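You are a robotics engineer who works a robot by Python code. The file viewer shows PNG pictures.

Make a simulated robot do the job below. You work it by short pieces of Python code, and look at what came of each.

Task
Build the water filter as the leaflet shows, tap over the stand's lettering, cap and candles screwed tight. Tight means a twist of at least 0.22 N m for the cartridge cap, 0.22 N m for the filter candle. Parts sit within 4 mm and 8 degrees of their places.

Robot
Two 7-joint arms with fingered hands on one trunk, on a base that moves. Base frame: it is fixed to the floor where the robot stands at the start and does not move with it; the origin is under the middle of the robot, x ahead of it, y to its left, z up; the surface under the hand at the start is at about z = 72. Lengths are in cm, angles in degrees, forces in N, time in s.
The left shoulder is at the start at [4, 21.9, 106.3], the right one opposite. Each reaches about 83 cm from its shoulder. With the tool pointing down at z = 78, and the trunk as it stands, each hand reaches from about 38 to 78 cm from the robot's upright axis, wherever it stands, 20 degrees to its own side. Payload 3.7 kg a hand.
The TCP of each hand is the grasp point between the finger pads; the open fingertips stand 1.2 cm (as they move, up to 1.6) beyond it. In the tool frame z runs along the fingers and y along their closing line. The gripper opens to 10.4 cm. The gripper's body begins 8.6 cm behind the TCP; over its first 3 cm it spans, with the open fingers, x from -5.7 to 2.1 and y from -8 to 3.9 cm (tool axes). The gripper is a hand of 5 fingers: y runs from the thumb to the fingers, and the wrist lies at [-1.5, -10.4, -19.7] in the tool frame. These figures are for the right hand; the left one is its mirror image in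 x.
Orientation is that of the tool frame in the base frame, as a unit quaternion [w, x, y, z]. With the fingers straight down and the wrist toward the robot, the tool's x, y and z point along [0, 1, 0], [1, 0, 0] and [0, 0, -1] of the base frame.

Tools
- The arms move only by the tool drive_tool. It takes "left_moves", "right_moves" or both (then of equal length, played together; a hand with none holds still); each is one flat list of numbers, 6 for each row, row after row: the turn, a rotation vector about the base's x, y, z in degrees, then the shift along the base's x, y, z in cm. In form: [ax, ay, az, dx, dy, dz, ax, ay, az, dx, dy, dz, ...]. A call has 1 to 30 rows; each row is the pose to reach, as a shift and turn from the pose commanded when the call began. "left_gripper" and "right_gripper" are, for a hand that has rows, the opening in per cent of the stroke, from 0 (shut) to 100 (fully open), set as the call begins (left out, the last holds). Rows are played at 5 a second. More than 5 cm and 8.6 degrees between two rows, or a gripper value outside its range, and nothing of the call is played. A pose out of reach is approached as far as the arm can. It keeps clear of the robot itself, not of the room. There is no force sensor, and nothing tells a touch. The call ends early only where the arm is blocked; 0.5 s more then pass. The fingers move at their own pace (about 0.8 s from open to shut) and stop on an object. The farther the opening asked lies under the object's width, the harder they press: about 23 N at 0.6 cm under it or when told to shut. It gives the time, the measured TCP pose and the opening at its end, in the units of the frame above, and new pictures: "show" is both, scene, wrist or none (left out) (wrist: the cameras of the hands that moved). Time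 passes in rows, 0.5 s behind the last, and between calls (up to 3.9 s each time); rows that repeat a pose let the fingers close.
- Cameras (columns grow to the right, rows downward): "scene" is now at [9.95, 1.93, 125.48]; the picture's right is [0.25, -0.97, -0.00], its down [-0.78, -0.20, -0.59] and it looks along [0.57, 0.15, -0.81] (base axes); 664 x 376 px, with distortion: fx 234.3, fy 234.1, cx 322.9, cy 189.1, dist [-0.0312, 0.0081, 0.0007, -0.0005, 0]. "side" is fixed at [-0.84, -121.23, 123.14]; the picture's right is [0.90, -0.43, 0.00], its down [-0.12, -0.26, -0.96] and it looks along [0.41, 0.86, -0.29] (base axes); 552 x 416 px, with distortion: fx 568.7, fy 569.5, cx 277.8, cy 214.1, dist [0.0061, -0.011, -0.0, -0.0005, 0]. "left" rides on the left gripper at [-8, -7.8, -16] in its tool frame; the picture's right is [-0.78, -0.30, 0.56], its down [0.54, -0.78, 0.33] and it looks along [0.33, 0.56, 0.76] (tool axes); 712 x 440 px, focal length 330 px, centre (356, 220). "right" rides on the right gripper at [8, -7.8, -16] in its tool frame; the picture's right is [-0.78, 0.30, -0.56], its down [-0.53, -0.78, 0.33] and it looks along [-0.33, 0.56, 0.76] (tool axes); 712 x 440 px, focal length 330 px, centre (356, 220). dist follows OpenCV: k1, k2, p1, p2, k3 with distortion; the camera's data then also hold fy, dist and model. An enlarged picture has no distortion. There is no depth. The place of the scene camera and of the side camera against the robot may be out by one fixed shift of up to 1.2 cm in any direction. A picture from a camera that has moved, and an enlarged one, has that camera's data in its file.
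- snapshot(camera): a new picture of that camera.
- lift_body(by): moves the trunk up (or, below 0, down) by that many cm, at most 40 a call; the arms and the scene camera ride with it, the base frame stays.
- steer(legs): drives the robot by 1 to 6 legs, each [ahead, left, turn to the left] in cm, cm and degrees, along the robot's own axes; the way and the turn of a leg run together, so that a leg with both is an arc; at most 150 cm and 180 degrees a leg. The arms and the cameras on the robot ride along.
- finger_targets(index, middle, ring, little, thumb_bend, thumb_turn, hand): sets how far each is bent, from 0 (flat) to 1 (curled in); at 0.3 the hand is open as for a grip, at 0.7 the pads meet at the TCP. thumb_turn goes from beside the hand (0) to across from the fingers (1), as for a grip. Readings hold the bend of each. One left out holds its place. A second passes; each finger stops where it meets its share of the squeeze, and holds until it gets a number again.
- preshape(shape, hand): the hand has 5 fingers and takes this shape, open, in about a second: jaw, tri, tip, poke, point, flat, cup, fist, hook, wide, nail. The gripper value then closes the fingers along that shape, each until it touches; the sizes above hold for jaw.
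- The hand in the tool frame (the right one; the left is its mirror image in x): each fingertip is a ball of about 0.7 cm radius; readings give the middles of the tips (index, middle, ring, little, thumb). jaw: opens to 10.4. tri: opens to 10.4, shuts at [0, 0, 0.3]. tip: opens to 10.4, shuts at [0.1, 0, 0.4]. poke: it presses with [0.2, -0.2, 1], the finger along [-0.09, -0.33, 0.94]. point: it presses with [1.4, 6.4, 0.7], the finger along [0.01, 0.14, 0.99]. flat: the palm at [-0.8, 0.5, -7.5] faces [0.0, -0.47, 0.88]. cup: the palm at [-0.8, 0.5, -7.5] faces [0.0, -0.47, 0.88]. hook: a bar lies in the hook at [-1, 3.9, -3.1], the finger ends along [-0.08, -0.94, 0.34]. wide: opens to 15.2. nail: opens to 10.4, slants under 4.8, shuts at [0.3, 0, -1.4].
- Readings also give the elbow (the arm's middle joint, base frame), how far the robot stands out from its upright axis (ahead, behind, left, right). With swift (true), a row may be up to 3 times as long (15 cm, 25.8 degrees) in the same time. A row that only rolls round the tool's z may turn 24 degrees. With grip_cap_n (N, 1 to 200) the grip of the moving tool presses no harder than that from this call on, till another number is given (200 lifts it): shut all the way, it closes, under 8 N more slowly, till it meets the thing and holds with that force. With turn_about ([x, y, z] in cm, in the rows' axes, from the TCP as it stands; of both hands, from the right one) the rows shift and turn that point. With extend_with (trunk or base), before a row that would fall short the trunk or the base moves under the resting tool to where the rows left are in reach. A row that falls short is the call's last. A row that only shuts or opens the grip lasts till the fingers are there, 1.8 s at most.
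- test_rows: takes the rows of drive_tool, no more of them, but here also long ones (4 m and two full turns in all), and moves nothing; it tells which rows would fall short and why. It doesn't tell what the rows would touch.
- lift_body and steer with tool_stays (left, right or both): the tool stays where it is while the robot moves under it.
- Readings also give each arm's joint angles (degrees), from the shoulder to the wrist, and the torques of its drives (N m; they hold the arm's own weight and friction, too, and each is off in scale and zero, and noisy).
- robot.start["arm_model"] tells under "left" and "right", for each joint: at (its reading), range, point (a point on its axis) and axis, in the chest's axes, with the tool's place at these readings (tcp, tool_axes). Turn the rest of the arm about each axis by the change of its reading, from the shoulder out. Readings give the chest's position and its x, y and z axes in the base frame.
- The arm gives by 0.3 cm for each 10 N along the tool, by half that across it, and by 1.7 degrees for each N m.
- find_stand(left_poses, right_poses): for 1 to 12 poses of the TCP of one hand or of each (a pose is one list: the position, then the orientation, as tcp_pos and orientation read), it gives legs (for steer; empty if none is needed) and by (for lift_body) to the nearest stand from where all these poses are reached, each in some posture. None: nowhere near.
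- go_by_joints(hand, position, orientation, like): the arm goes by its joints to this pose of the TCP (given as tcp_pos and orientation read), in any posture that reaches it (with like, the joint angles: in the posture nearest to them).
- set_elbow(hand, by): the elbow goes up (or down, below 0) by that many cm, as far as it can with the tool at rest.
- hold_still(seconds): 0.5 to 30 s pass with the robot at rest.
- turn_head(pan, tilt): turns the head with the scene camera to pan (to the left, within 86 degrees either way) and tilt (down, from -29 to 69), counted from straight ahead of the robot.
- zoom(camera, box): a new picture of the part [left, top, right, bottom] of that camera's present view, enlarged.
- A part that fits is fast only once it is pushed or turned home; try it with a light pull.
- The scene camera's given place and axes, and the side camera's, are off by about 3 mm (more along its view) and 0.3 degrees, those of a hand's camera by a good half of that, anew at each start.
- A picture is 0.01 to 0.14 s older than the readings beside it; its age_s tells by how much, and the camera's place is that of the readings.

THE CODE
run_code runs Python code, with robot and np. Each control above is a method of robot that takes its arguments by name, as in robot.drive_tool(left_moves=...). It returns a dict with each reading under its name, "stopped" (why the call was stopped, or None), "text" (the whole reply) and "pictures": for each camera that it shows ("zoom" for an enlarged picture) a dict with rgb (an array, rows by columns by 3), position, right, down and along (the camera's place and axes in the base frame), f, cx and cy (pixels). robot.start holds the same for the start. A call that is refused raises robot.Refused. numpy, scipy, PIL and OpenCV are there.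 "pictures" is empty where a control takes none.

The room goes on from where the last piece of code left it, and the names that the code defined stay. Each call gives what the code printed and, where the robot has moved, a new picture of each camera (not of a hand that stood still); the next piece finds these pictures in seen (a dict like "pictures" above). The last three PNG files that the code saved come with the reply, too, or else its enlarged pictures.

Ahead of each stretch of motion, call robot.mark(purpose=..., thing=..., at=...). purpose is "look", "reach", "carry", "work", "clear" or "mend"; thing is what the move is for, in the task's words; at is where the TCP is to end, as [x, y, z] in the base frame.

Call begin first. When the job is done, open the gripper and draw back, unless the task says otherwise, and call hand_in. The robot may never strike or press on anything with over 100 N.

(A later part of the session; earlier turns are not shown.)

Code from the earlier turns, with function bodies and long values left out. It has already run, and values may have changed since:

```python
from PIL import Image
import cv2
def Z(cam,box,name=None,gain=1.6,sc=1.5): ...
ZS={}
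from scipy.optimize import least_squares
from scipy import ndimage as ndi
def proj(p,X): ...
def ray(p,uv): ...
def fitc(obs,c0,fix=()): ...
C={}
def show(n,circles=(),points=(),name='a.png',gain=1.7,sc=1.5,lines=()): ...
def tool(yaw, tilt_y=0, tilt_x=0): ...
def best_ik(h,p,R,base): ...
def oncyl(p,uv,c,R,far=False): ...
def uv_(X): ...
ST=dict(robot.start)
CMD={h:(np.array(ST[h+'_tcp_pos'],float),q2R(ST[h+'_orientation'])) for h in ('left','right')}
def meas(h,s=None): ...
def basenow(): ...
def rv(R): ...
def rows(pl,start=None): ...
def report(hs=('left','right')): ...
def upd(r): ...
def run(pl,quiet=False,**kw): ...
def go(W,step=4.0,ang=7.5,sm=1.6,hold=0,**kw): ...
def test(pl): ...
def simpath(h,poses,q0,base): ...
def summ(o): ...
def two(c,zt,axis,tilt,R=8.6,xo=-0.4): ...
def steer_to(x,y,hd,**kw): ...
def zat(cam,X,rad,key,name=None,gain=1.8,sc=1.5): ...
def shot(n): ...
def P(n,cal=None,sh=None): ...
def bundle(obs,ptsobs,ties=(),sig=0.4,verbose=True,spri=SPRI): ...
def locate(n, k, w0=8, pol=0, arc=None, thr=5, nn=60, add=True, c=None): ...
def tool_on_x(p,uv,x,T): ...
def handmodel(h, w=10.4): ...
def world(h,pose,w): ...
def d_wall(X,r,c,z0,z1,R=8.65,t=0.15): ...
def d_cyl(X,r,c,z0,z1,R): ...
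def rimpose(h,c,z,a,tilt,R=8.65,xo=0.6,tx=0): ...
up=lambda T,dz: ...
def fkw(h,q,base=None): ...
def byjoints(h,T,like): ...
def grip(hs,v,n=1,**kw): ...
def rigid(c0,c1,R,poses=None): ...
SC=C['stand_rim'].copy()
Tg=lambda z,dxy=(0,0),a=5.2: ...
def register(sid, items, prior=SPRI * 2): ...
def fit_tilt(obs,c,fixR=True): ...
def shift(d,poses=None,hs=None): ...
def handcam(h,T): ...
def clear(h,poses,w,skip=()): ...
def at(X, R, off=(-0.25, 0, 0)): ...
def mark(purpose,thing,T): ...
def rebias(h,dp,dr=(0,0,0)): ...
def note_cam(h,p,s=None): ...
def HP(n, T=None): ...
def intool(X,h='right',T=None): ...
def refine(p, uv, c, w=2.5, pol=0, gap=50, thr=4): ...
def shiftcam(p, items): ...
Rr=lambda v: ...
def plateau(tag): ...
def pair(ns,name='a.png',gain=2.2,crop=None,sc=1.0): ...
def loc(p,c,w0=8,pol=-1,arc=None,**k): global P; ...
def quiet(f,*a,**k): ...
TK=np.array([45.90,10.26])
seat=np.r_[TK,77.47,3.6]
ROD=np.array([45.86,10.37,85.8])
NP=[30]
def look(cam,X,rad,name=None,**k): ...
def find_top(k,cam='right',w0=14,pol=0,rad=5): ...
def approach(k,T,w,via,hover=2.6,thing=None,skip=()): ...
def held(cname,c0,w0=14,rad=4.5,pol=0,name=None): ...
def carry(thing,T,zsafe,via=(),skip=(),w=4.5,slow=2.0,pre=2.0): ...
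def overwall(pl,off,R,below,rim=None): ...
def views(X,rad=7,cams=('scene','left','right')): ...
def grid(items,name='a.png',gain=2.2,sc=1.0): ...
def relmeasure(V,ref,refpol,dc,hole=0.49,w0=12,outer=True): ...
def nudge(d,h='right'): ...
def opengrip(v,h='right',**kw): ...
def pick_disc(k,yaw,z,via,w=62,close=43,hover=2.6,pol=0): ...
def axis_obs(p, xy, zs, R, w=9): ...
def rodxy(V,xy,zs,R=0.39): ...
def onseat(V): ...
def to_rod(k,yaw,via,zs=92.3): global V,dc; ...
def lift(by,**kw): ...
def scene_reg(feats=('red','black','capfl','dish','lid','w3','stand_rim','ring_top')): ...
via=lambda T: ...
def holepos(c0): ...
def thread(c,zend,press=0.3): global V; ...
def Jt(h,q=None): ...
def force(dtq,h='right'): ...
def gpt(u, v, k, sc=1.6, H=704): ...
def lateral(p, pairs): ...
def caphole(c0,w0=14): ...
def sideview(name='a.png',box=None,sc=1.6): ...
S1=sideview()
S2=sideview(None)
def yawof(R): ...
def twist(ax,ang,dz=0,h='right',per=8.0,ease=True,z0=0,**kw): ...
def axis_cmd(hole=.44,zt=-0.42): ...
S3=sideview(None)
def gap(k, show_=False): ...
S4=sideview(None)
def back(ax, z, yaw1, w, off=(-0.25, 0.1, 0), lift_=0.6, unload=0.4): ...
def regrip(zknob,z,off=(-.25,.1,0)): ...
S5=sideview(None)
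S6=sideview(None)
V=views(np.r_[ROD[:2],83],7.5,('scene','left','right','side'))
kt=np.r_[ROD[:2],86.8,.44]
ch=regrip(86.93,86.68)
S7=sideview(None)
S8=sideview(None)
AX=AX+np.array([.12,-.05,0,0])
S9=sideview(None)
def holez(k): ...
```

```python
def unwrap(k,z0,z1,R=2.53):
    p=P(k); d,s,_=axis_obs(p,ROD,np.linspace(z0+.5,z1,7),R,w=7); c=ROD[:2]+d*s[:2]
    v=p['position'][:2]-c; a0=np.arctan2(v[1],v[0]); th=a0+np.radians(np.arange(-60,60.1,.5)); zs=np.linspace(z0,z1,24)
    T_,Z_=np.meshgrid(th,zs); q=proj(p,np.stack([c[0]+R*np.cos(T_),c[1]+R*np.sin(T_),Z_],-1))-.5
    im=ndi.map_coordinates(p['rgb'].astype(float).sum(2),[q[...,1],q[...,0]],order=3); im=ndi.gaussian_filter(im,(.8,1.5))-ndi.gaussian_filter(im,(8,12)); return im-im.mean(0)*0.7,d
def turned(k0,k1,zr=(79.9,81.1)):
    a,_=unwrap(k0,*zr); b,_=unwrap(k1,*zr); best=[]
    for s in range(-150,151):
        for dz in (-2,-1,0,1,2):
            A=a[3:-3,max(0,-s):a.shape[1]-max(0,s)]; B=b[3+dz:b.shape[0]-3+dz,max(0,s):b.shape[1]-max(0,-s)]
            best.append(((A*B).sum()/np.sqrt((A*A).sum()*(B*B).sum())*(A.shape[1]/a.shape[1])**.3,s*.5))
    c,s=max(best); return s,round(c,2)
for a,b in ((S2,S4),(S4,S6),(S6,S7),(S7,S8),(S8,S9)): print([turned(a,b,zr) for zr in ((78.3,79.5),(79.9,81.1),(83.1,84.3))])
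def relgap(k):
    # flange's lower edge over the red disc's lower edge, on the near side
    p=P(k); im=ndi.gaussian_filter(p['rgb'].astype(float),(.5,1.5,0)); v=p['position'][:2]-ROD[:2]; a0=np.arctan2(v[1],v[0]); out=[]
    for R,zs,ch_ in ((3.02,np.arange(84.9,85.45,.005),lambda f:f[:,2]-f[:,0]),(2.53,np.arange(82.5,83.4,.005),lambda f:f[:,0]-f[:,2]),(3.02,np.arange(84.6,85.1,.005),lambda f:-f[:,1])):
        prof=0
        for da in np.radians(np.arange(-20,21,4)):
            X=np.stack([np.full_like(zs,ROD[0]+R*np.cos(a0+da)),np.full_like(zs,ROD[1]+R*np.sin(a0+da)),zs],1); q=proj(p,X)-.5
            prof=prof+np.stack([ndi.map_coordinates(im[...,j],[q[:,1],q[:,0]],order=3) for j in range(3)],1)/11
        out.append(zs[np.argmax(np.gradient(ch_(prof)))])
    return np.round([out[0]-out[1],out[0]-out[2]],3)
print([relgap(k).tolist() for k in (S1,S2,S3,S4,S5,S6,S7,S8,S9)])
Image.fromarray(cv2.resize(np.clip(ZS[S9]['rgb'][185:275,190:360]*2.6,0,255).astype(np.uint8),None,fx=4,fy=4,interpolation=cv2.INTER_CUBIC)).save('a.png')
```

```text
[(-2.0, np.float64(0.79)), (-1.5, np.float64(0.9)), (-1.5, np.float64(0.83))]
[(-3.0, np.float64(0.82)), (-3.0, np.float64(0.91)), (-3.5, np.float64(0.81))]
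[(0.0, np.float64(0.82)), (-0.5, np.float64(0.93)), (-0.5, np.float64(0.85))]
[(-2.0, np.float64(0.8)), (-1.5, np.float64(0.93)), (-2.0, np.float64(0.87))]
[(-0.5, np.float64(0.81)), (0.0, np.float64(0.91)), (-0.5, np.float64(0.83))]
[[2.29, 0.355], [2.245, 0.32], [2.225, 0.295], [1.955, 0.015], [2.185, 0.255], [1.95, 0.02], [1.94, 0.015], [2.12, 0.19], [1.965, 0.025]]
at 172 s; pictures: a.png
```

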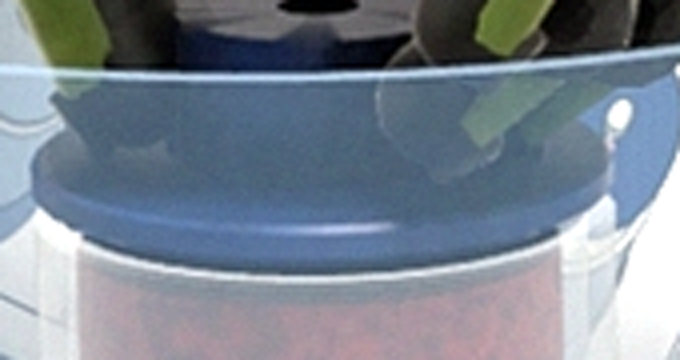

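```python
def fingercentre(R=2.0):
    F=np.array(ST['right_fingertips'])[[0,1,4],:2]
    s=least_squares(lambda v:np.linalg.norm(F-v[:2],axis=1)-v[2],[0,0,R]); return s.x
def regrip(zknob,off=(-.25,.1,0)):
    ch=caphole(np.r_[ROD[:2],zknob,.44]); o=intool(ch)
    d=CMD['right'][1]@np.r_[o[:2]-np.array(off[:2]),0]; d[2]=0
    if np.linalg.norm(d)>0.5: raise RuntimeError('cap not centred')
    if np.linalg.norm(d)>0.18: run({'right':[nudge(d*.8)]},quiet=True)
    r=robot.drive_tool(right_moves=[0.]*6,right_gripper=0); upd(r)
    o2=intool(caphole(ch)); fc=fingercentre(); o=(o2[:2]+fc[:2])/2; print('cap in tool',o2,fc,'width',ST['right_gripper_width'])
    if ST['right_gripper_width']>2.7: raise RuntimeError('not on the knob')
    return CMD['right'][0]+CMD['right'][1]@np.r_[o,0]
def capstroke(zk,z,unload,press=.55,parts=(81,81)):
    global AX,SL
    back(ROD,z,145,44,unload=unload); AX=regrip(zk); SL=[sideview(None)]
    run({'right':[nudge([0,0,-press/2]),nudge([0,0,-press])]},quiet=True); print('pressed',ST['right_joint torques'])
    for a in parts:
        twist(AX,-a,dz=-.028,quiet=True); SL.append(sideview(None)); t=turned(SL[-2],SL[-1])
        print('yaw',round(yawof(CMD['right'][1])),'stack turned',t,'gap',gap(SL[-1]),relgap(SL[-1]),holez(SL[-1]),'z err',round(meas('right')[0][2]-CMD['right'][0][2],2),'tq',ST['right_joint torques'],ST['right_fingertips'][0],ST['right_fingertips'][4])
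        if abs(t[0])>8 or t[1]<.6: return False
    return True
ok=capstroke(87.0,86.66,.65)
if ok: ok=capstroke(86.95,86.6,.6)
pair(SL,crop=(180,150,380,417),gain=2.6,sc=2.2)
```

```text
cap in tool [-0.31 -0.05 -0.34] [-0.33 -0.05  2.16] width 2.52
pressed [14.56, -2.05, 2.78, 0.3, 0.21, 0.35, -0.13]
yaw 64 stack turned (-2.0, np.float64(0.92)) gap (np.float64(85.08), np.float64(84.91)) [2.06 0.1 ] (np.float64(87.11), np.float64(0.12)) z err 0.43 tq [13.06, -0.05, 4.29, -0.83, -0.49, 0.32, -0.02] [0.66, 1.77, 0.36] [-0.13, -1.85, 0.37]
yaw -17 stack turned (-0.5, np.float64(0.92)) gap (np.float64(84.99), np.float64(84.86)) [1.98 0.04] (np.float64(86.956), np.float64(-0.03)) z err 0.38 tq [11.03, 0.18, 2.68, -0.92, 0.11, -0.41, -0.11] [0.66, 1.77, 0.36] [-0.06, -1.86, 0.36]
cap in tool [-0.43  0.07 -0.35] [-0.29  0.02  2.07] width 2.24
pressed [15.05, -1.31, 2.77, -0.67, -0.29, 1.08, -0.31]
yaw 64 stack turned (-1.0, np.float64(0.88)) gap (np.float64(85.05), np.float64(84.92)) [2.   0.04] (np.float64(87.241), np.float64(0.3)) z err 0.47 tq [13.02, -0.08, 3.71, -1.5, -0.64, 0.18, -0.03] [0.59, 1.74, 0.3] [-0.18, -2.0, 0.22]
yaw -17 stack turned (-1.0, np.float64(0.91)) gap (np.float64(84.97), np.float64(84.86)) [1.97 0.04] (np.float64(86.91), np.float64(0.01)) z err 0.34 tq [11.88, -0.98, 3.52, -0.78, -0.11, -0.03, 0.01] [0.65, 1.65, 0.41] [0.02, -1.97, 0.18]
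at 200 s; pictures: scene, side, a.png
```

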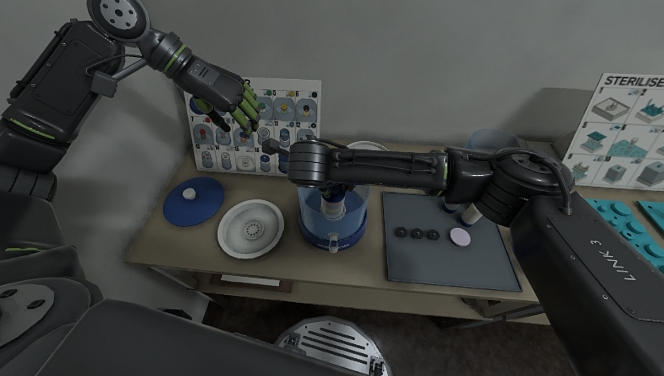

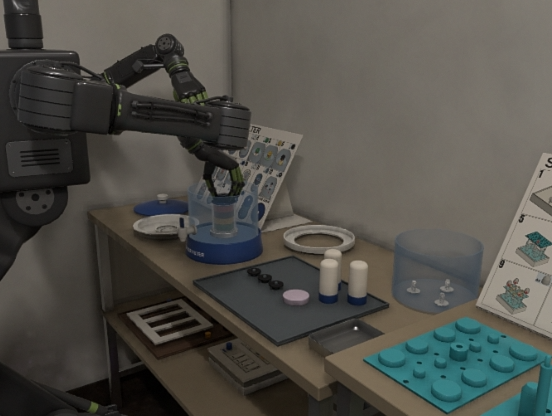

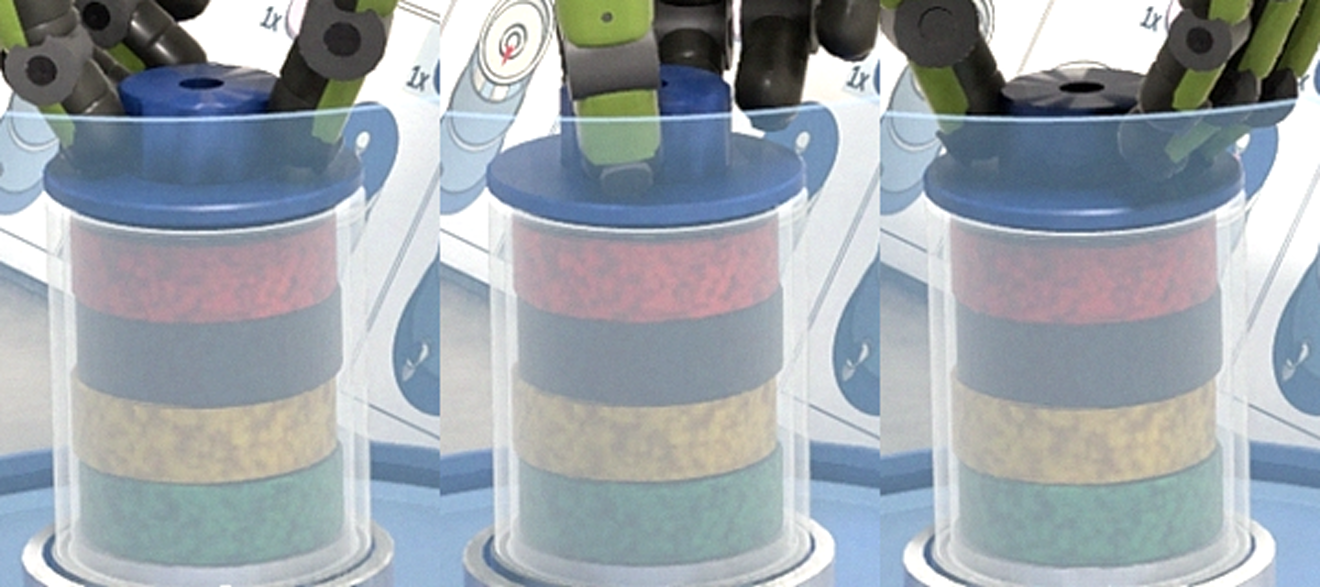

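```python
KN=[]
def knobpic():
    NP[0]+=1; k='r%d_x'%NP[0]; ZS[k]=Z('right',[290,235,409,308]); return k
def capstroke(zk,z,unload,press=.55,parts=(81,81),stop=8):
    global AX,SL,KN
    back(ROD,z,145,44,unload=unload); AX=regrip(zk); SL=[sideview(None)]
    run({'right':[nudge([0,0,-press/2]),nudge([0,0,-press])]},quiet=True); print('pressed',ST['right_joint torques']); KN=[knobpic()]
    return more_turn(parts,stop)
def more_turn(parts,stop=8):
    for a in parts:
        twist(AX,-a,dz=-.0003*a,quiet=True); SL.append(sideview(None)); KN.append(knobpic()); t=turned(SL[-2],SL[-1])
        print('yaw',round(yawof(CMD['right'][1])),'stack turned',t,'gap',gap(SL[-1]),'z err',round(meas('right')[0][2]-CMD['right'][0][2],2),'rot err',rv(meas('right')[1]@CMD['right'][1].T),'tq',ST['right_joint torques'],ST['right_fingertips'][0],ST['right_fingertips'][4])
        if abs(t[0])>stop or t[1]<.6: return False
    return True
def showknobs(ks,name='b.png'):
    ims=[]
    for k in ks:
        im=ZS[k]['rgb'][:,170:560].astype(float); im=np.clip((im/np.percentile(im[...,2],97))**.7*230,0,255); ims.append(im.astype(np.uint8))
    Image.fromarray(np.hstack(ims)).save(name)
ok=capstroke(86.91,86.55,.55,press=.7,parts=(75,45,45))
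pair([SL[0],SL[-1]],crop=(180,150,380,417),gain=2.6,sc=2.2); showknobs(KN)
```

```text
cap in tool [-0.28  0.11 -0.36] [-0.36  0.04  2.06] width 2.37
pressed [14.2, -1.14, 2.48, -0.5, -0.26, 0.43, -0.18]
yaw 70 stack turned (-0.5, np.float64(0.9)) gap (np.float64(85.04), np.float64(84.94)) z err 0.46 rot err [0.04 0.23 0.08] tq [14.18, -1.21, 4.17, -0.98, -0.44, 0.8, -0.03] [0.67, 1.76, 0.33] [0.11, -1.9, 0.21]
yaw 25 stack turned (0.0, np.float64(0.9)) gap (np.float64(85.06), np.float64(84.96)) z err 0.55 rot err [0. 0. 0.] tq [12.2, -1.17, 3.68, -1.3, -0.54, 0.5, 0.1] [0.67, 1.76, 0.33] [-0.1, -1.89, 0.11]
yaw -20 stack turned (0.0, np.float64(0.79)) gap (np.float64(85.14), np.float64(84.2)) z err 0.5 rot err [-0.38 -0.26  0.21] tq [10.62, -1.58, 3.01, -0.98, -0.23, 0.76, 0.12] [0.67, 1.76, 0.33] [0.01, -1.84, 0.27]
at 216 s; pictures: scene, side, a.png, b.png
```

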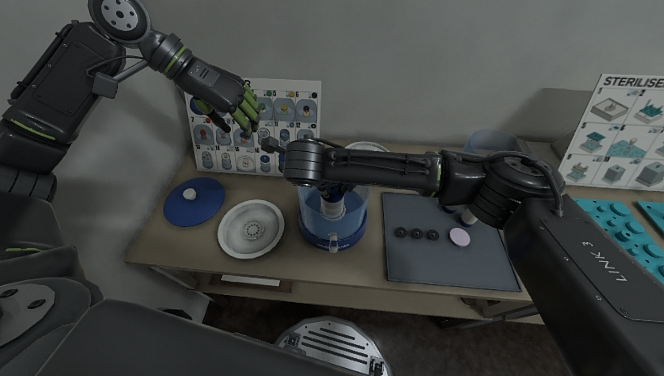

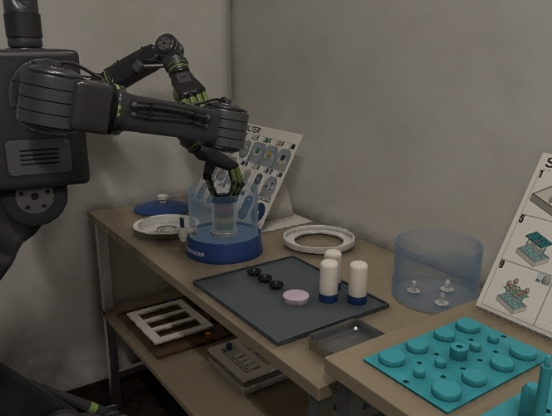

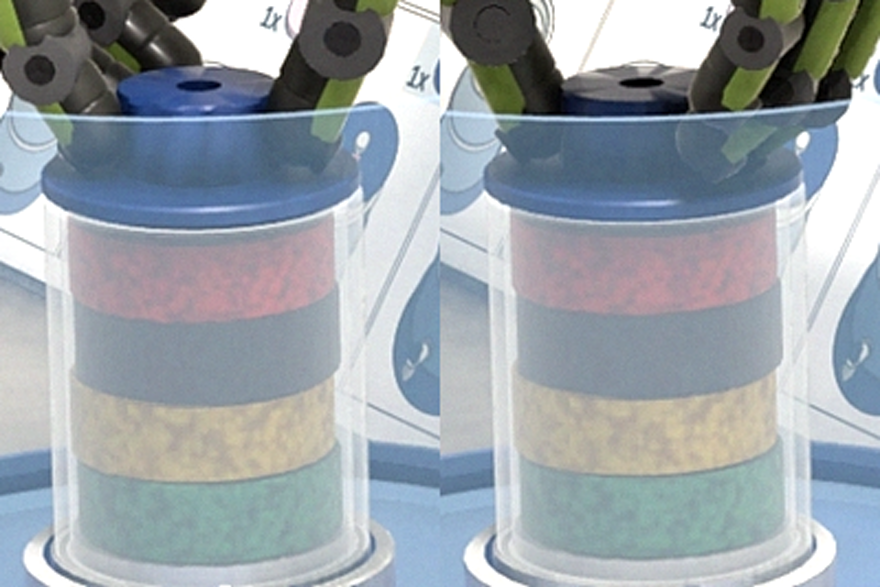

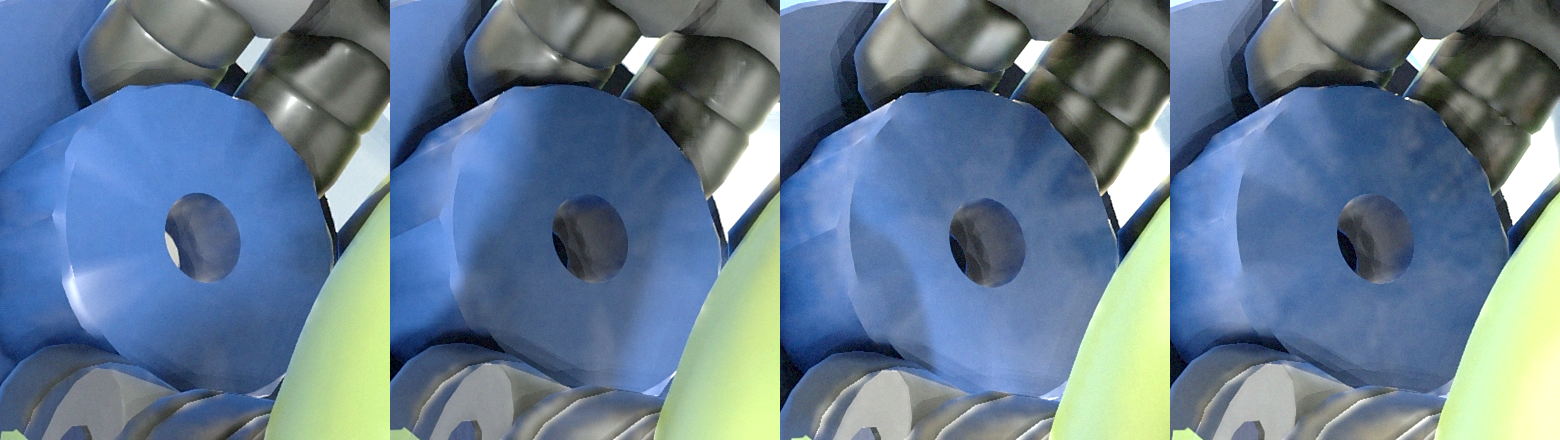

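```python
ok=capstroke(86.88,86.52,.7,press=1.0,parts=(20,20,20),stop=6)
pair([SL[0],SL[-1]],crop=(180,150,380,417),gain=2.6,sc=2.2); showknobs(KN)
```

```text
cap in tool [-0.32  0.07 -0.36] [-0.27  0.03  2.02] width 2.16
pressed [12.22, -1.33, 1.68, -0.69, -0.73, 0.96, -0.29]
yaw 125 stack turned (-1.0, np.float64(0.92)) gap (np.float64(84.99), np.float64(84.9)) z err 0.72 rot err [ 0.37  0.36 -0.09] tq [11.96, -0.6, 1.5, -0.32, -0.83, 1.05, -0.26] [0.57, 1.88, 0.47] [0.11, -2.0, 0.18]
yaw 105 stack turned (-0.5, np.float64(0.93)) gap (np.float64(84.96), np.float64(84.87)) z err 0.85 rot err [ 0.7  -0.02  0.06] tq [11.58, -0.71, 1.73, -0.36, -0.61, 0.65, -0.15] [0.57, 1.88, 0.47] [0.11, -2.0, 0.18]
yaw 85 stack turned (0.0, np.float64(0.93)) gap (np.float64(84.94), np.float64(84.86)) z err 0.78 rot err [ 0.69 -0.03  0.19] tq [12.06, -1.13, 2.36, -1.43, -0.44, 0.22, -0.18] [0.7, 1.71, 0.43] [0.02, -2.0, 0.25]
at 228 s; pictures: scene, right, side, a.png, b.png
```

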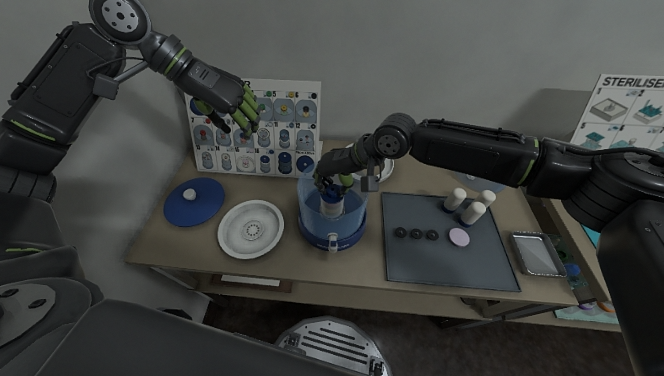

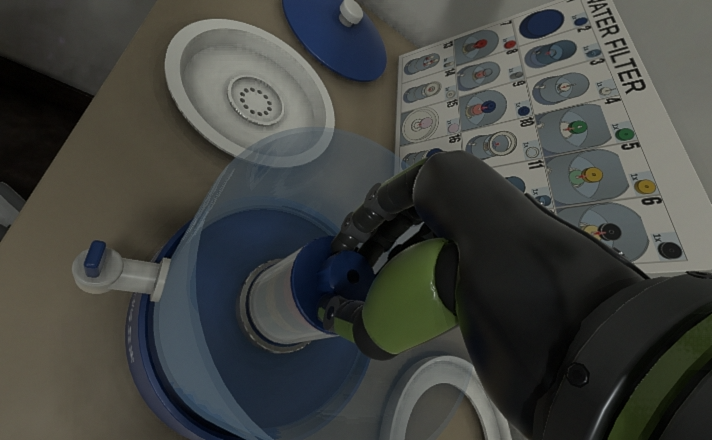

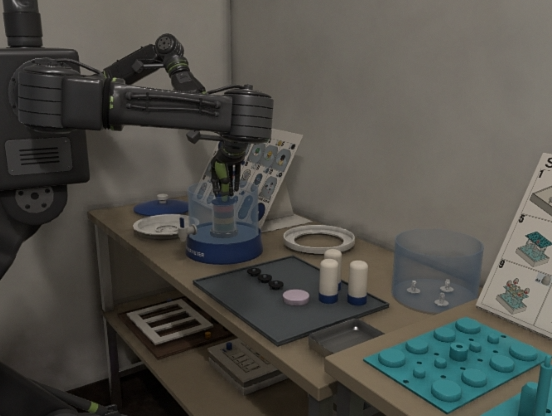

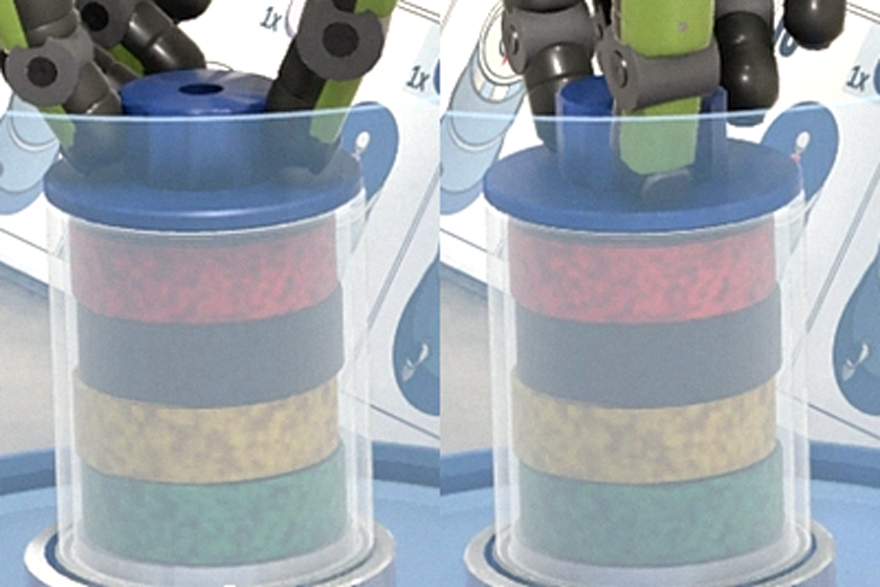

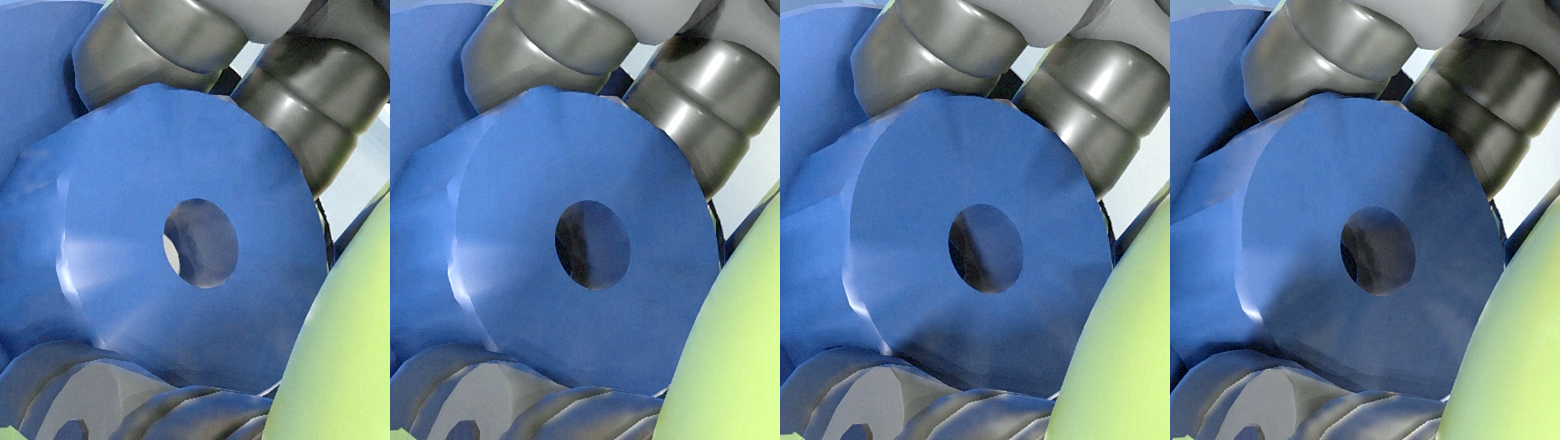

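```python
KN=KN[-1:]; SL=SL[-1:]
ok=more_turn((35,35,35),stop=6)
pair([SL[0],SL[-1]],crop=(180,150,380,417),gain=2.6,sc=2.2); showknobs(KN)
```

```text
yaw 50 stack turned (0.0, np.float64(0.93)) gap (np.float64(84.93), np.float64(84.2)) z err 0.76 rot err [ 0.65 -0.24  0.38] tq [11.92, -0.61, 2.23, -1.34, -0.15, -0.06, -0.09] [0.45, 1.81, 0.42] [0.17, -1.95, 0.16]
yaw 15 stack turned (-0.5, np.float64(0.93)) gap (np.float64(84.9), np.float64(84.2)) z err 0.72 rot err [ 0.45 -0.35  0.53] tq [10.71, 0.0, 2.46, -1.57, 0.09, 0.05, -0.02] [0.49, 1.72, 0.42] [-0.11, -2.1, 0.2]
yaw -20 stack turned (-12.0, np.float64(0.9)) gap (np.float64(84.88), np.float64(84.2)) z err 0.66 rot err [ 0.05 -0.67  0.37] tq [9.93, 0.87, 1.96, -1.48, 0.33, -0.16, -0.06] [0.68, 1.65, 0.41] [-0.17, -2.06, 0.21]
at 232 s; pictures: scene, right, side, a.png, b.png
```

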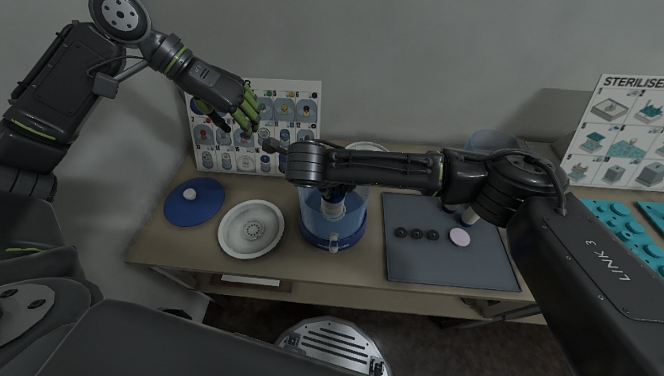

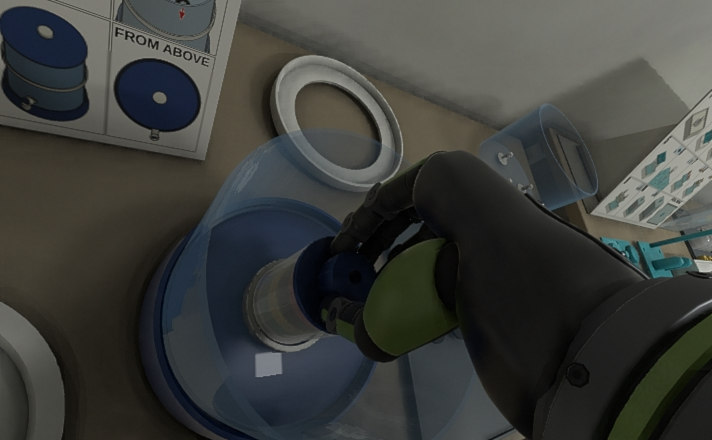

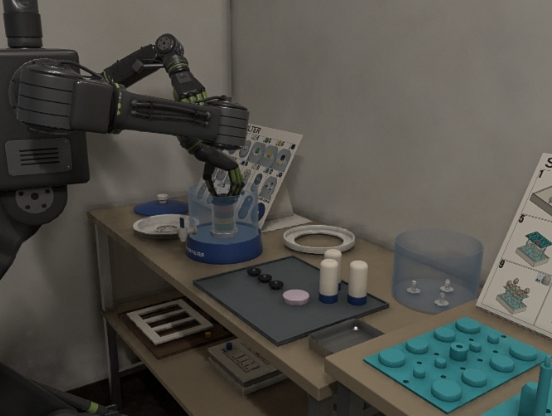

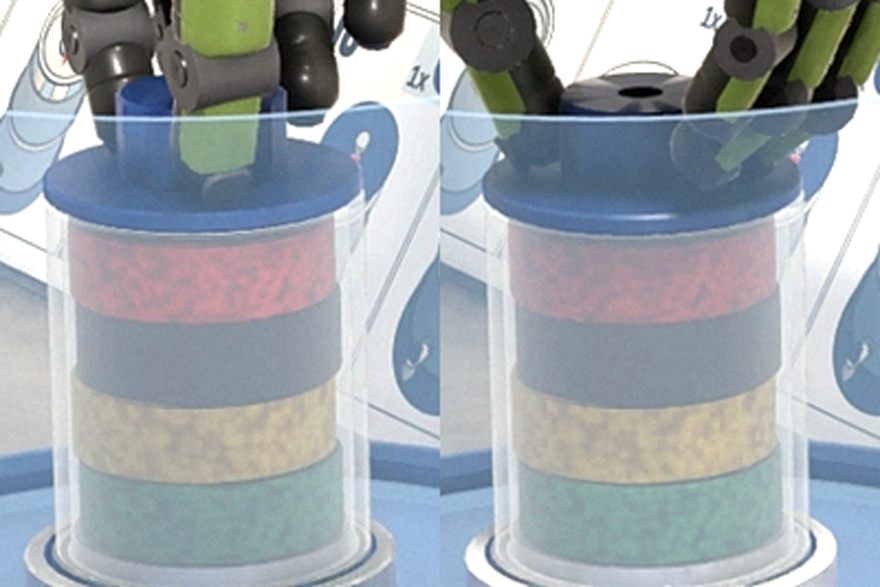

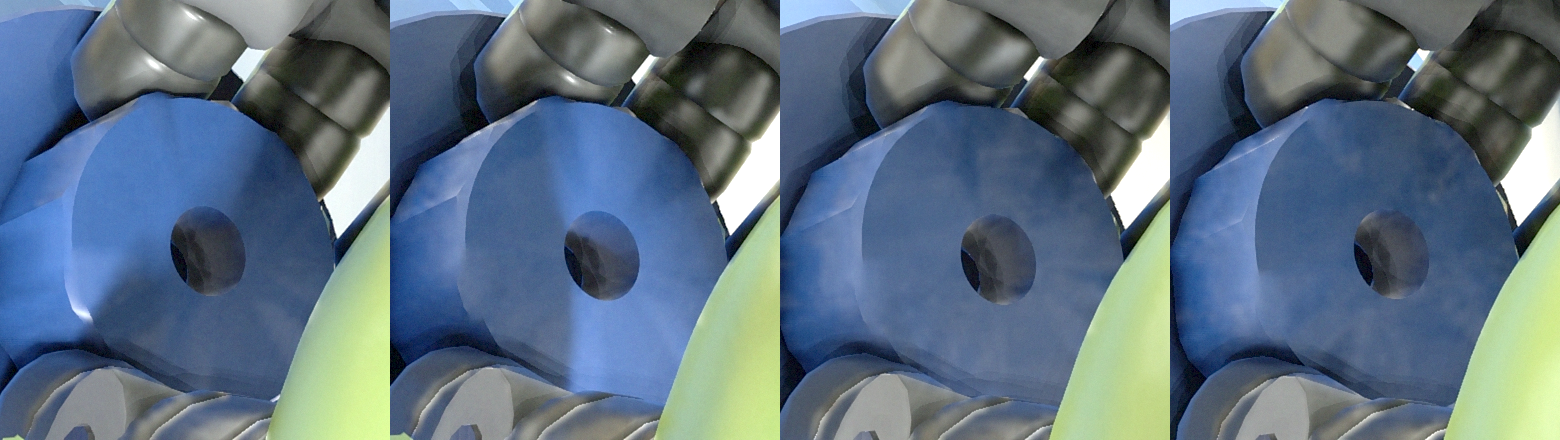

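```python
def force(dtq,h='right'):
    J=Jt(h); w=np.array([1/.4,1/.4,1/.3,1/.3,1/.1,1/.1,1/.03]); A=J*w[:,None]; Pm=np.diag([1/900.]*3+[1/.04,1/.04,1/.25]); Cv=np.linalg.inv(A.T@A+Pm)
    x=Cv@A.T@(np.array(dtq)*w); return 'F %s T %s (+-%.2f on Tz)'%(x[:3].round(1),x[3:].round(2),np.sqrt(Cv[5,5]))
def tapangle():
    p=look('scene',np.r_[TK[0]-11.6,TK[1]-3,81],4); im=p['rgb'].astype(float); return p
TQL=np.array(ST['right_joint torques']); PLd=meas('right')
run({'right':[up(CMD['right'],.7)]},right_gripper=44,quiet=True); opengrip(44) if ST['right_gripper_width']<4.2 else None
print(force(TQL-np.array(ST['right_joint torques'])),'pose change',meas('right')[0]-PLd[0],rv(meas('right')[1]@PLd[1].T))
Sx=sideview(None); print('stack',turned(SL[-1],Sx))
pair([S1,Sx],crop=(0,200,400,417),gain=2.4,sc=1.6)
def back2(ax,z,yaw1,**k):
    global run
    r0=run; first=[True]
    def r_(pl,**kw):
        if first[0]: first[0]=False; return
        return r0(pl,**kw)
    run=r_
    try: back(ax,z,yaw1,44,**k)
    finally: run=r0
back2(ROD,86.5,135); TQF=np.array(ST['right_joint torques'])
AX=regrip(86.8); print(force(np.array(ST['right_joint torques'])-TQF)); Z0=CMD['right'][0][2]
for dz in (-.8,-.6):
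    run({'right':[nudge([0,0,dz/2]),nudge([0,0,dz])]},quiet=True)
    print('over',round(Z0-CMD['right'][0][2],2),'err',meas('right')[0]-CMD['right'][0],rv(meas('right')[1]@CMD['right'][1].T),force(np.array(ST['right_joint torques'])-TQF),ST['right_joint torques'],ST['right_fingertips'])
```

```text
F [  1.3  -0.7 -12.3] T [ 0.    0.03 -0.12] (+-0.10 on Tz) pose change [ 0.04 -0.14  0.05] [-0.23  0.53 -0.32]
stack (-2.0, np.float64(0.93))
cap in tool [-0.36  0.27 -0.3 ] [-0.35  0.2   2.02] width 2.49
F [-0.6  0.4 -0. ] T [-0.03 -0.06 -0.04] (+-0.10 on Tz)
over 0.8 err [-0.12 -0.05  0.55] [ 0.32  0.13 -0.08] F [ -1.4   2.3 -11.1] T [-0.2  -0.12 -0.08] (+-0.10 on Tz) [13.29, -1.2, 1.79, 0.2, -0.24, 0.27, -0.06] [[0.59, 1.98, 0.45], [-1.09, 2.07, 0.39], [-2.73, 1.47, 0.01], [-4.2, 1.67, -1.17], [-0.03, -1.82, 0.22]]
over 1.4 err [-0.07 -0.03  1.12] [ 0.27  0.24 -0.18] F [  1.3   5.2 -23.2] T [ 0.03 -0.08 -0.22] (+-0.10 on Tz) [8.41, -0.39, -0.38, -0.79, -1.5, 1.35, -0.28] [[0.59, 1.98, 0.45], [-1.09, 2.07, 0.39], [-2.73, 1.47, 0.01], [-4.2, 1.67, -1.17], [0.07, -1.76, 0.19]]
at 242 s; pictures: scene, right, side, a.png
```

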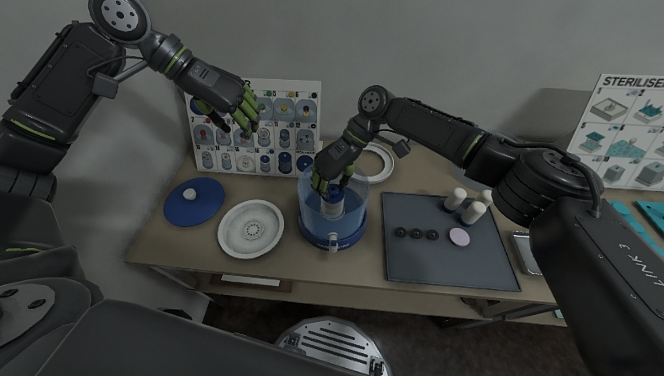

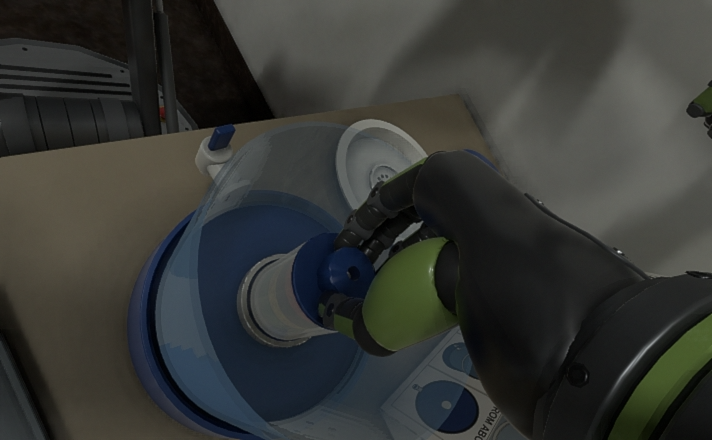

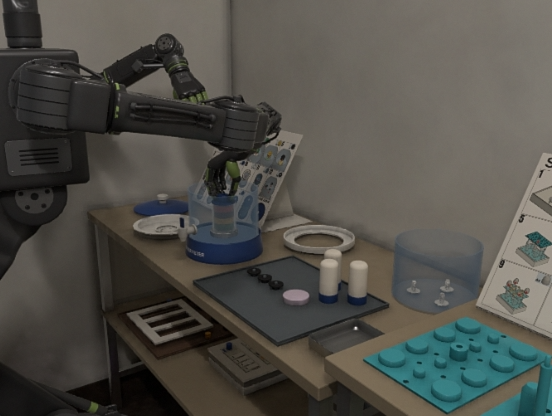

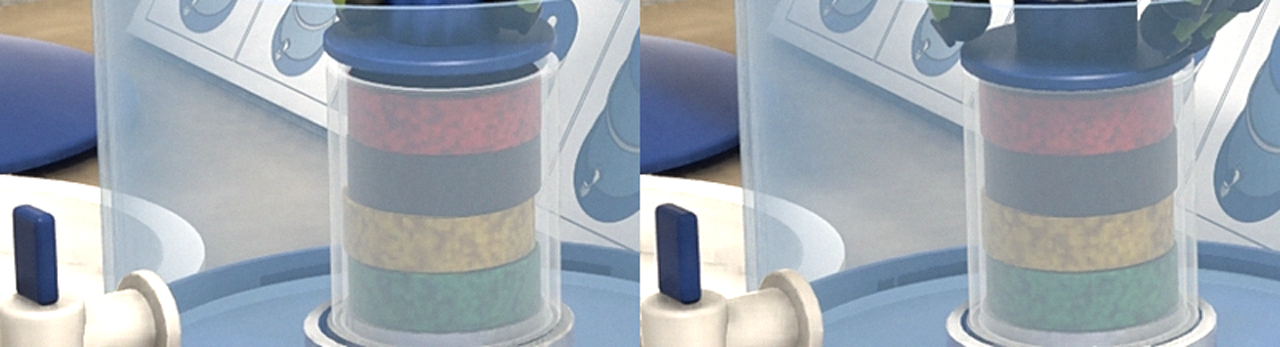

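```python
run({'right':[nudge([0,0,-.25]),nudge([0,0,-.5])]},quiet=True)
print('over',round(Z0-CMD['right'][0][2],2),'err',meas('right')[0]-CMD['right'][0],force(np.array(ST['right_joint torques'])-TQF))
SL=[sideview(None)]; KN=[knobpic()]
ok=more_turn((20,20,20),stop=6)
pair([SL[0],SL[-1]],crop=(180,150,380,417),gain=2.6,sc=2.2); showknobs(KN)
```

```text
over 1.9 err [-0.09 -0.02  1.61] F [  0.4   7.4 -33.3] T [-0.12  0.08 -0.08] (+-0.10 on Tz)
yaw 115 stack turned (-0.5, np.float64(0.93)) gap (np.float64(84.9), np.float64(84.2)) z err 1.59 rot err [ 0.5  -0.12  0.54] tq [6.04, -1.08, -2.52, -1.91, -1.68, 1.49, -0.21] [0.59, 1.8, 0.26] [-0.5, -1.91, 0.14]
yaw 95 stack turned (-1.0, np.float64(0.92)) gap (np.float64(84.91), np.float64(84.2)) z err 1.55 rot err [ 0.7  -0.2   0.84] tq [8.07, 0.63, -1.8, -4.4, -1.82, 0.27, -0.14] [0.62, 1.53, 0.34] [-1.16, -1.91, 0.16]
yaw 75 stack turned (-1.0, np.float64(0.87)) gap (np.float64(84.98), np.float64(84.2)) z err 1.44 rot err [ 1.05 -0.83  0.64] tq [8.42, 2.33, -2.32, -4.6, -1.34, -1.05, -0.03] [0.73, 1.23, 0.15] [-1.7, -1.82, 0.02]
at 247 s; pictures: scene, right, side, a.png, b.png
```

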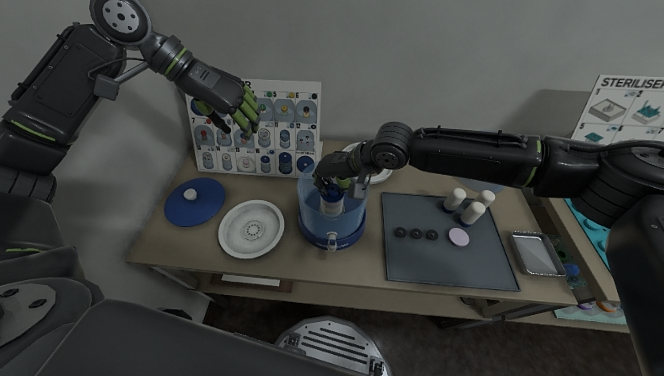

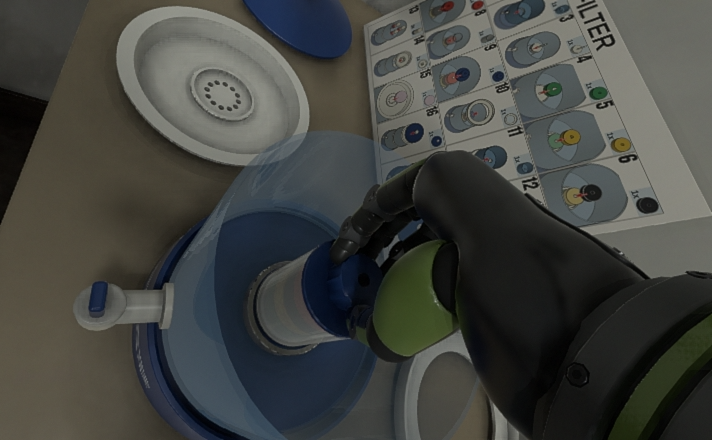

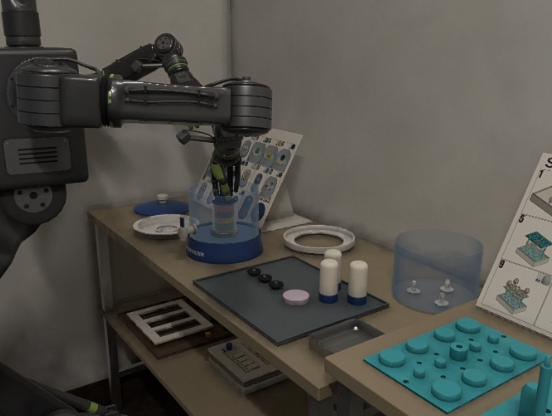

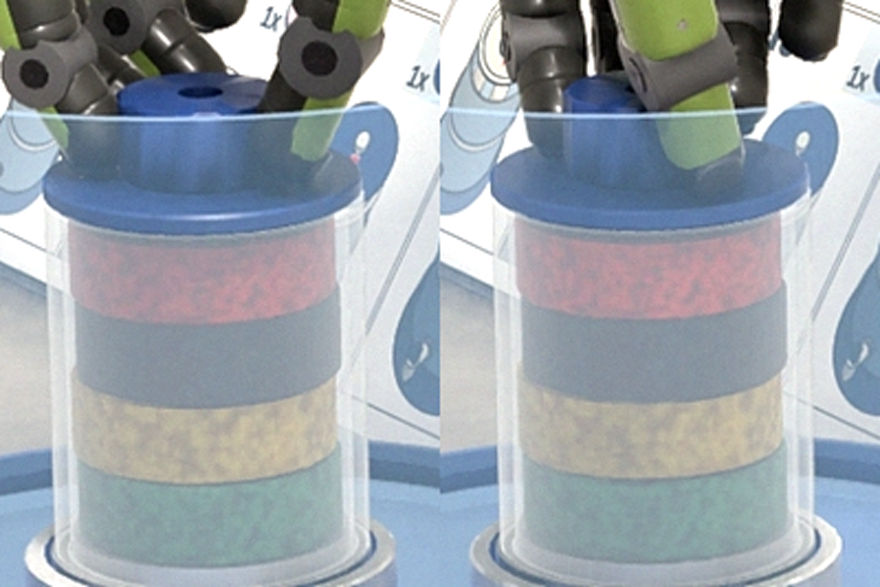

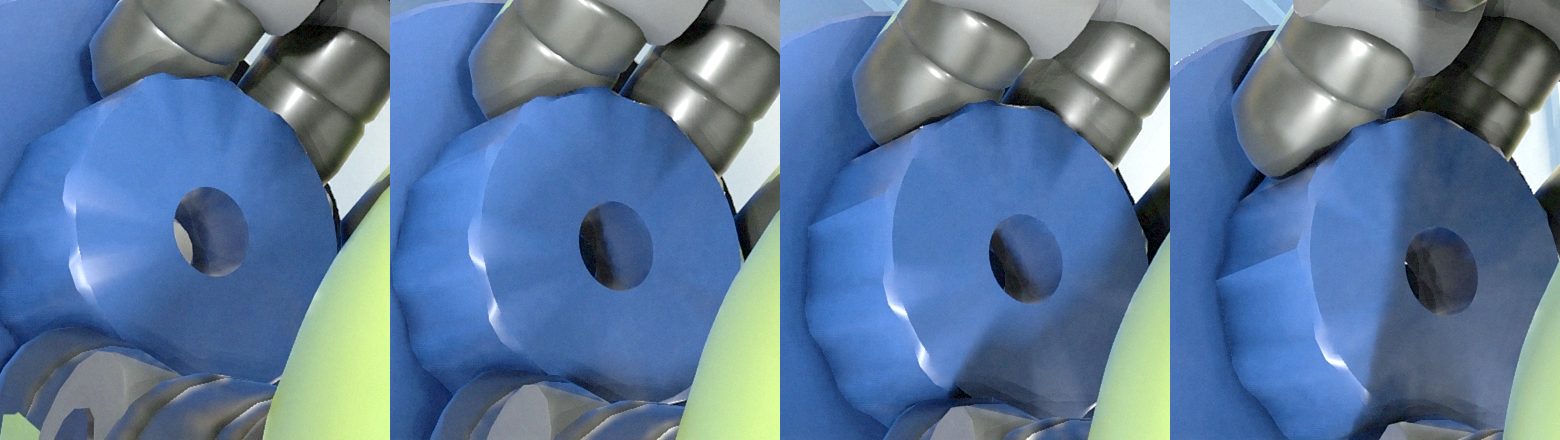

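```python
TQL=np.array(ST['right_joint torques']); PLd=meas('right'); pr0=look('right',[60,25,85],9)
mark('clear','cartridge cap',up(CMD['right'],2))
run({'right':[up(CMD['right'],.8),up(CMD['right'],1.55),up(CMD['right'],1.8)]},right_gripper=46,quiet=True)
print(force(TQL-np.array(ST['right_joint torques'])),'pose change',meas('right')[0]-PLd[0],rv(meas('right')[1]@PLd[1].T)); print(TQL,ST['right_joint torques'],ST['right_gripper_width'])
Sx=sideview('a.png'); print('stack',turned(SL[-1],Sx))
```

```text
F [  9.    3.2 -26. ] T [ 0.16  0.19 -0.36] (+-0.11 on Tz) pose change [ 0.43 -0.32  0.39] [-0.83  0.69 -0.7 ]
[ 8.42  2.33 -2.32 -4.6  -1.34 -1.05 -0.03] [17.03, -0.29, 6.26, -0.05, -0.15, 0.79, 0.0] 4.92
stack (-3.0, np.float64(0.84))
at 248 s; pictures: scene, right, side, a.png
```

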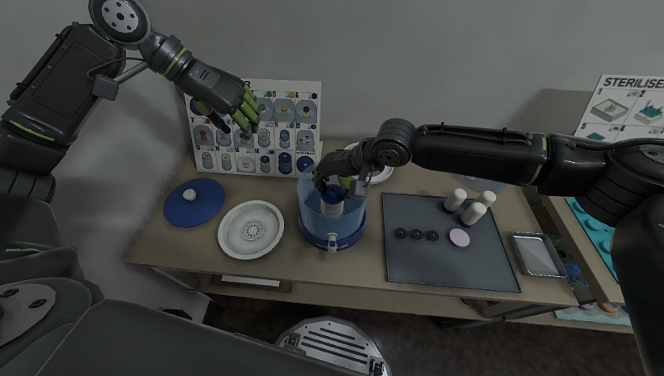

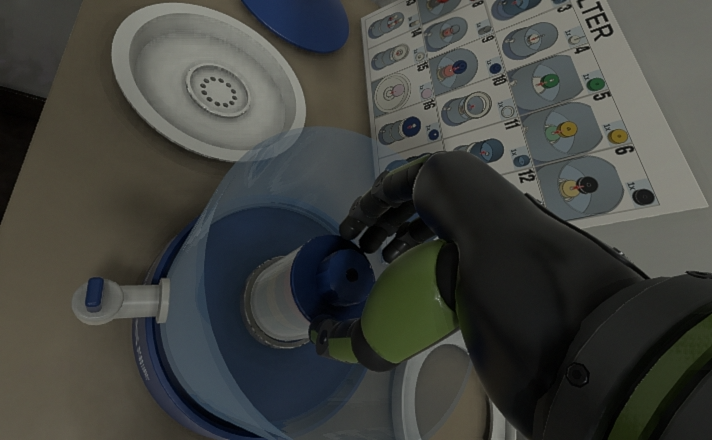

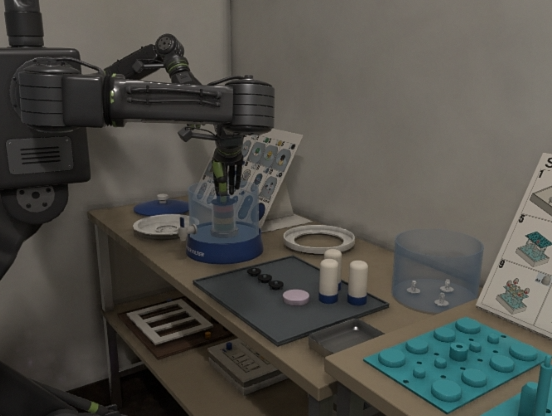

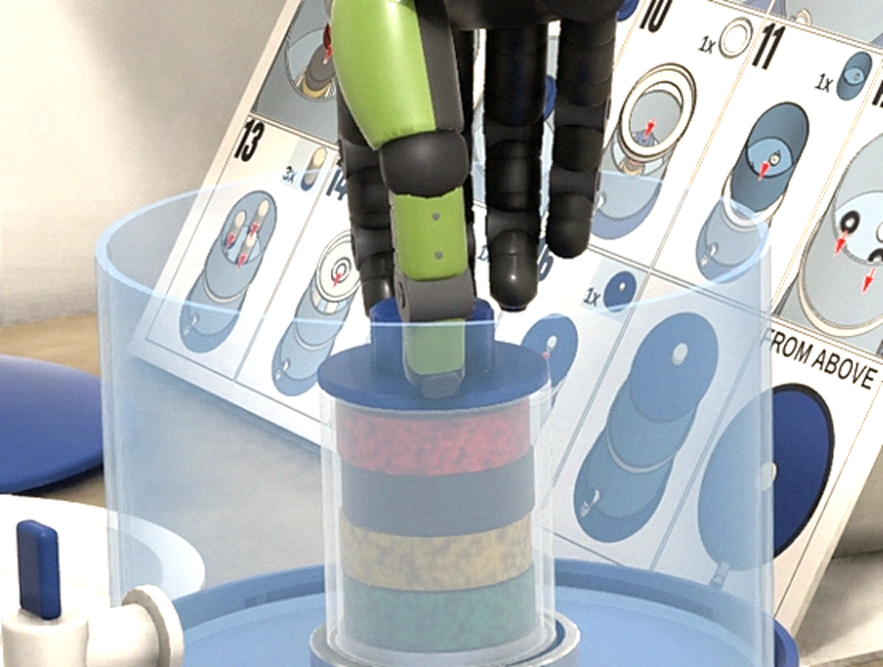

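```python
sid=scene_reg(('dish','lid','w3','stand_rim','w1','ring_top'))
V=views(np.r_[ROD[:2],80],7.5,('scene','left'))
Es={k:quiet(loc,V[k],seat,w0=8) for k in V}; print([fitc([(V[k],Es[k])],seat,fix=(2,3))[0] for k in V])
RG=C['ring_top'].copy(); c,p=find_top('ring_top','scene',w0=6,pol=-1,rad=12)
def ringpose(c,z,yaw,r=8.0):
    R=tool(yaw); return at(np.r_[c[:2],z]-r*R[:,1],R)
for yaw in (30,40,50,60):
    T=ringpose(RG,73.5,yaw); r=best_ik('right',*T,basenow())
    print(yaw,T[0],clear('right',[T,up(T,3),up(T,8)],4.5,skip=('ring_top',)),None if r is None else (r[0].round(),round(r[2]),r[3].round()))
pd=look('side',np.r_[RG[:2],73],6.5); show(pd,[np.r_[RG[:2],72.4,8.3],np.r_[RG[:2],72.95,9.45]],gain=2.2,sc=1.9)
```

```text
shot s202 [ 0.2   0.11  0.    0.12 -0.14  0.02] rms 1.02
[array([46.13, 10.43, 77.47,  3.6 ]), array([46.08, 10.48, 77.47,  3.6 ])]
ring_top scene [70.14  3.91 74.46  9.44] d [ 0.01 -0.02] 21 0.24
30 [63.08  0.15 73.5 ] {'tank': np.float64(-0.5)} (array([ 55.,  11., -67.,  59.,  43., -49.,  18.]), 34, array([ 33., -25.,  97.]))
40 [63.85 -1.02 73.5 ] {'tank': np.float64(1.8)} (array([ 56.,  11., -65.,  54.,  56., -46.,  -4.]), 34, array([ 33., -25.,  98.]))
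50 [64.8  -2.04 73.5 ] {} (array([ 58.,   9., -61.,  44.,  69., -48., -27.]), 32, array([ 34., -24.,  99.]))
60 [65.92 -2.87 73.5 ] {} (array([ 62.,   3., -55.,  26.,  79., -52., -54.]), 24, array([ 35., -21., 101.]))
at 248 s; pictures: a.png
```

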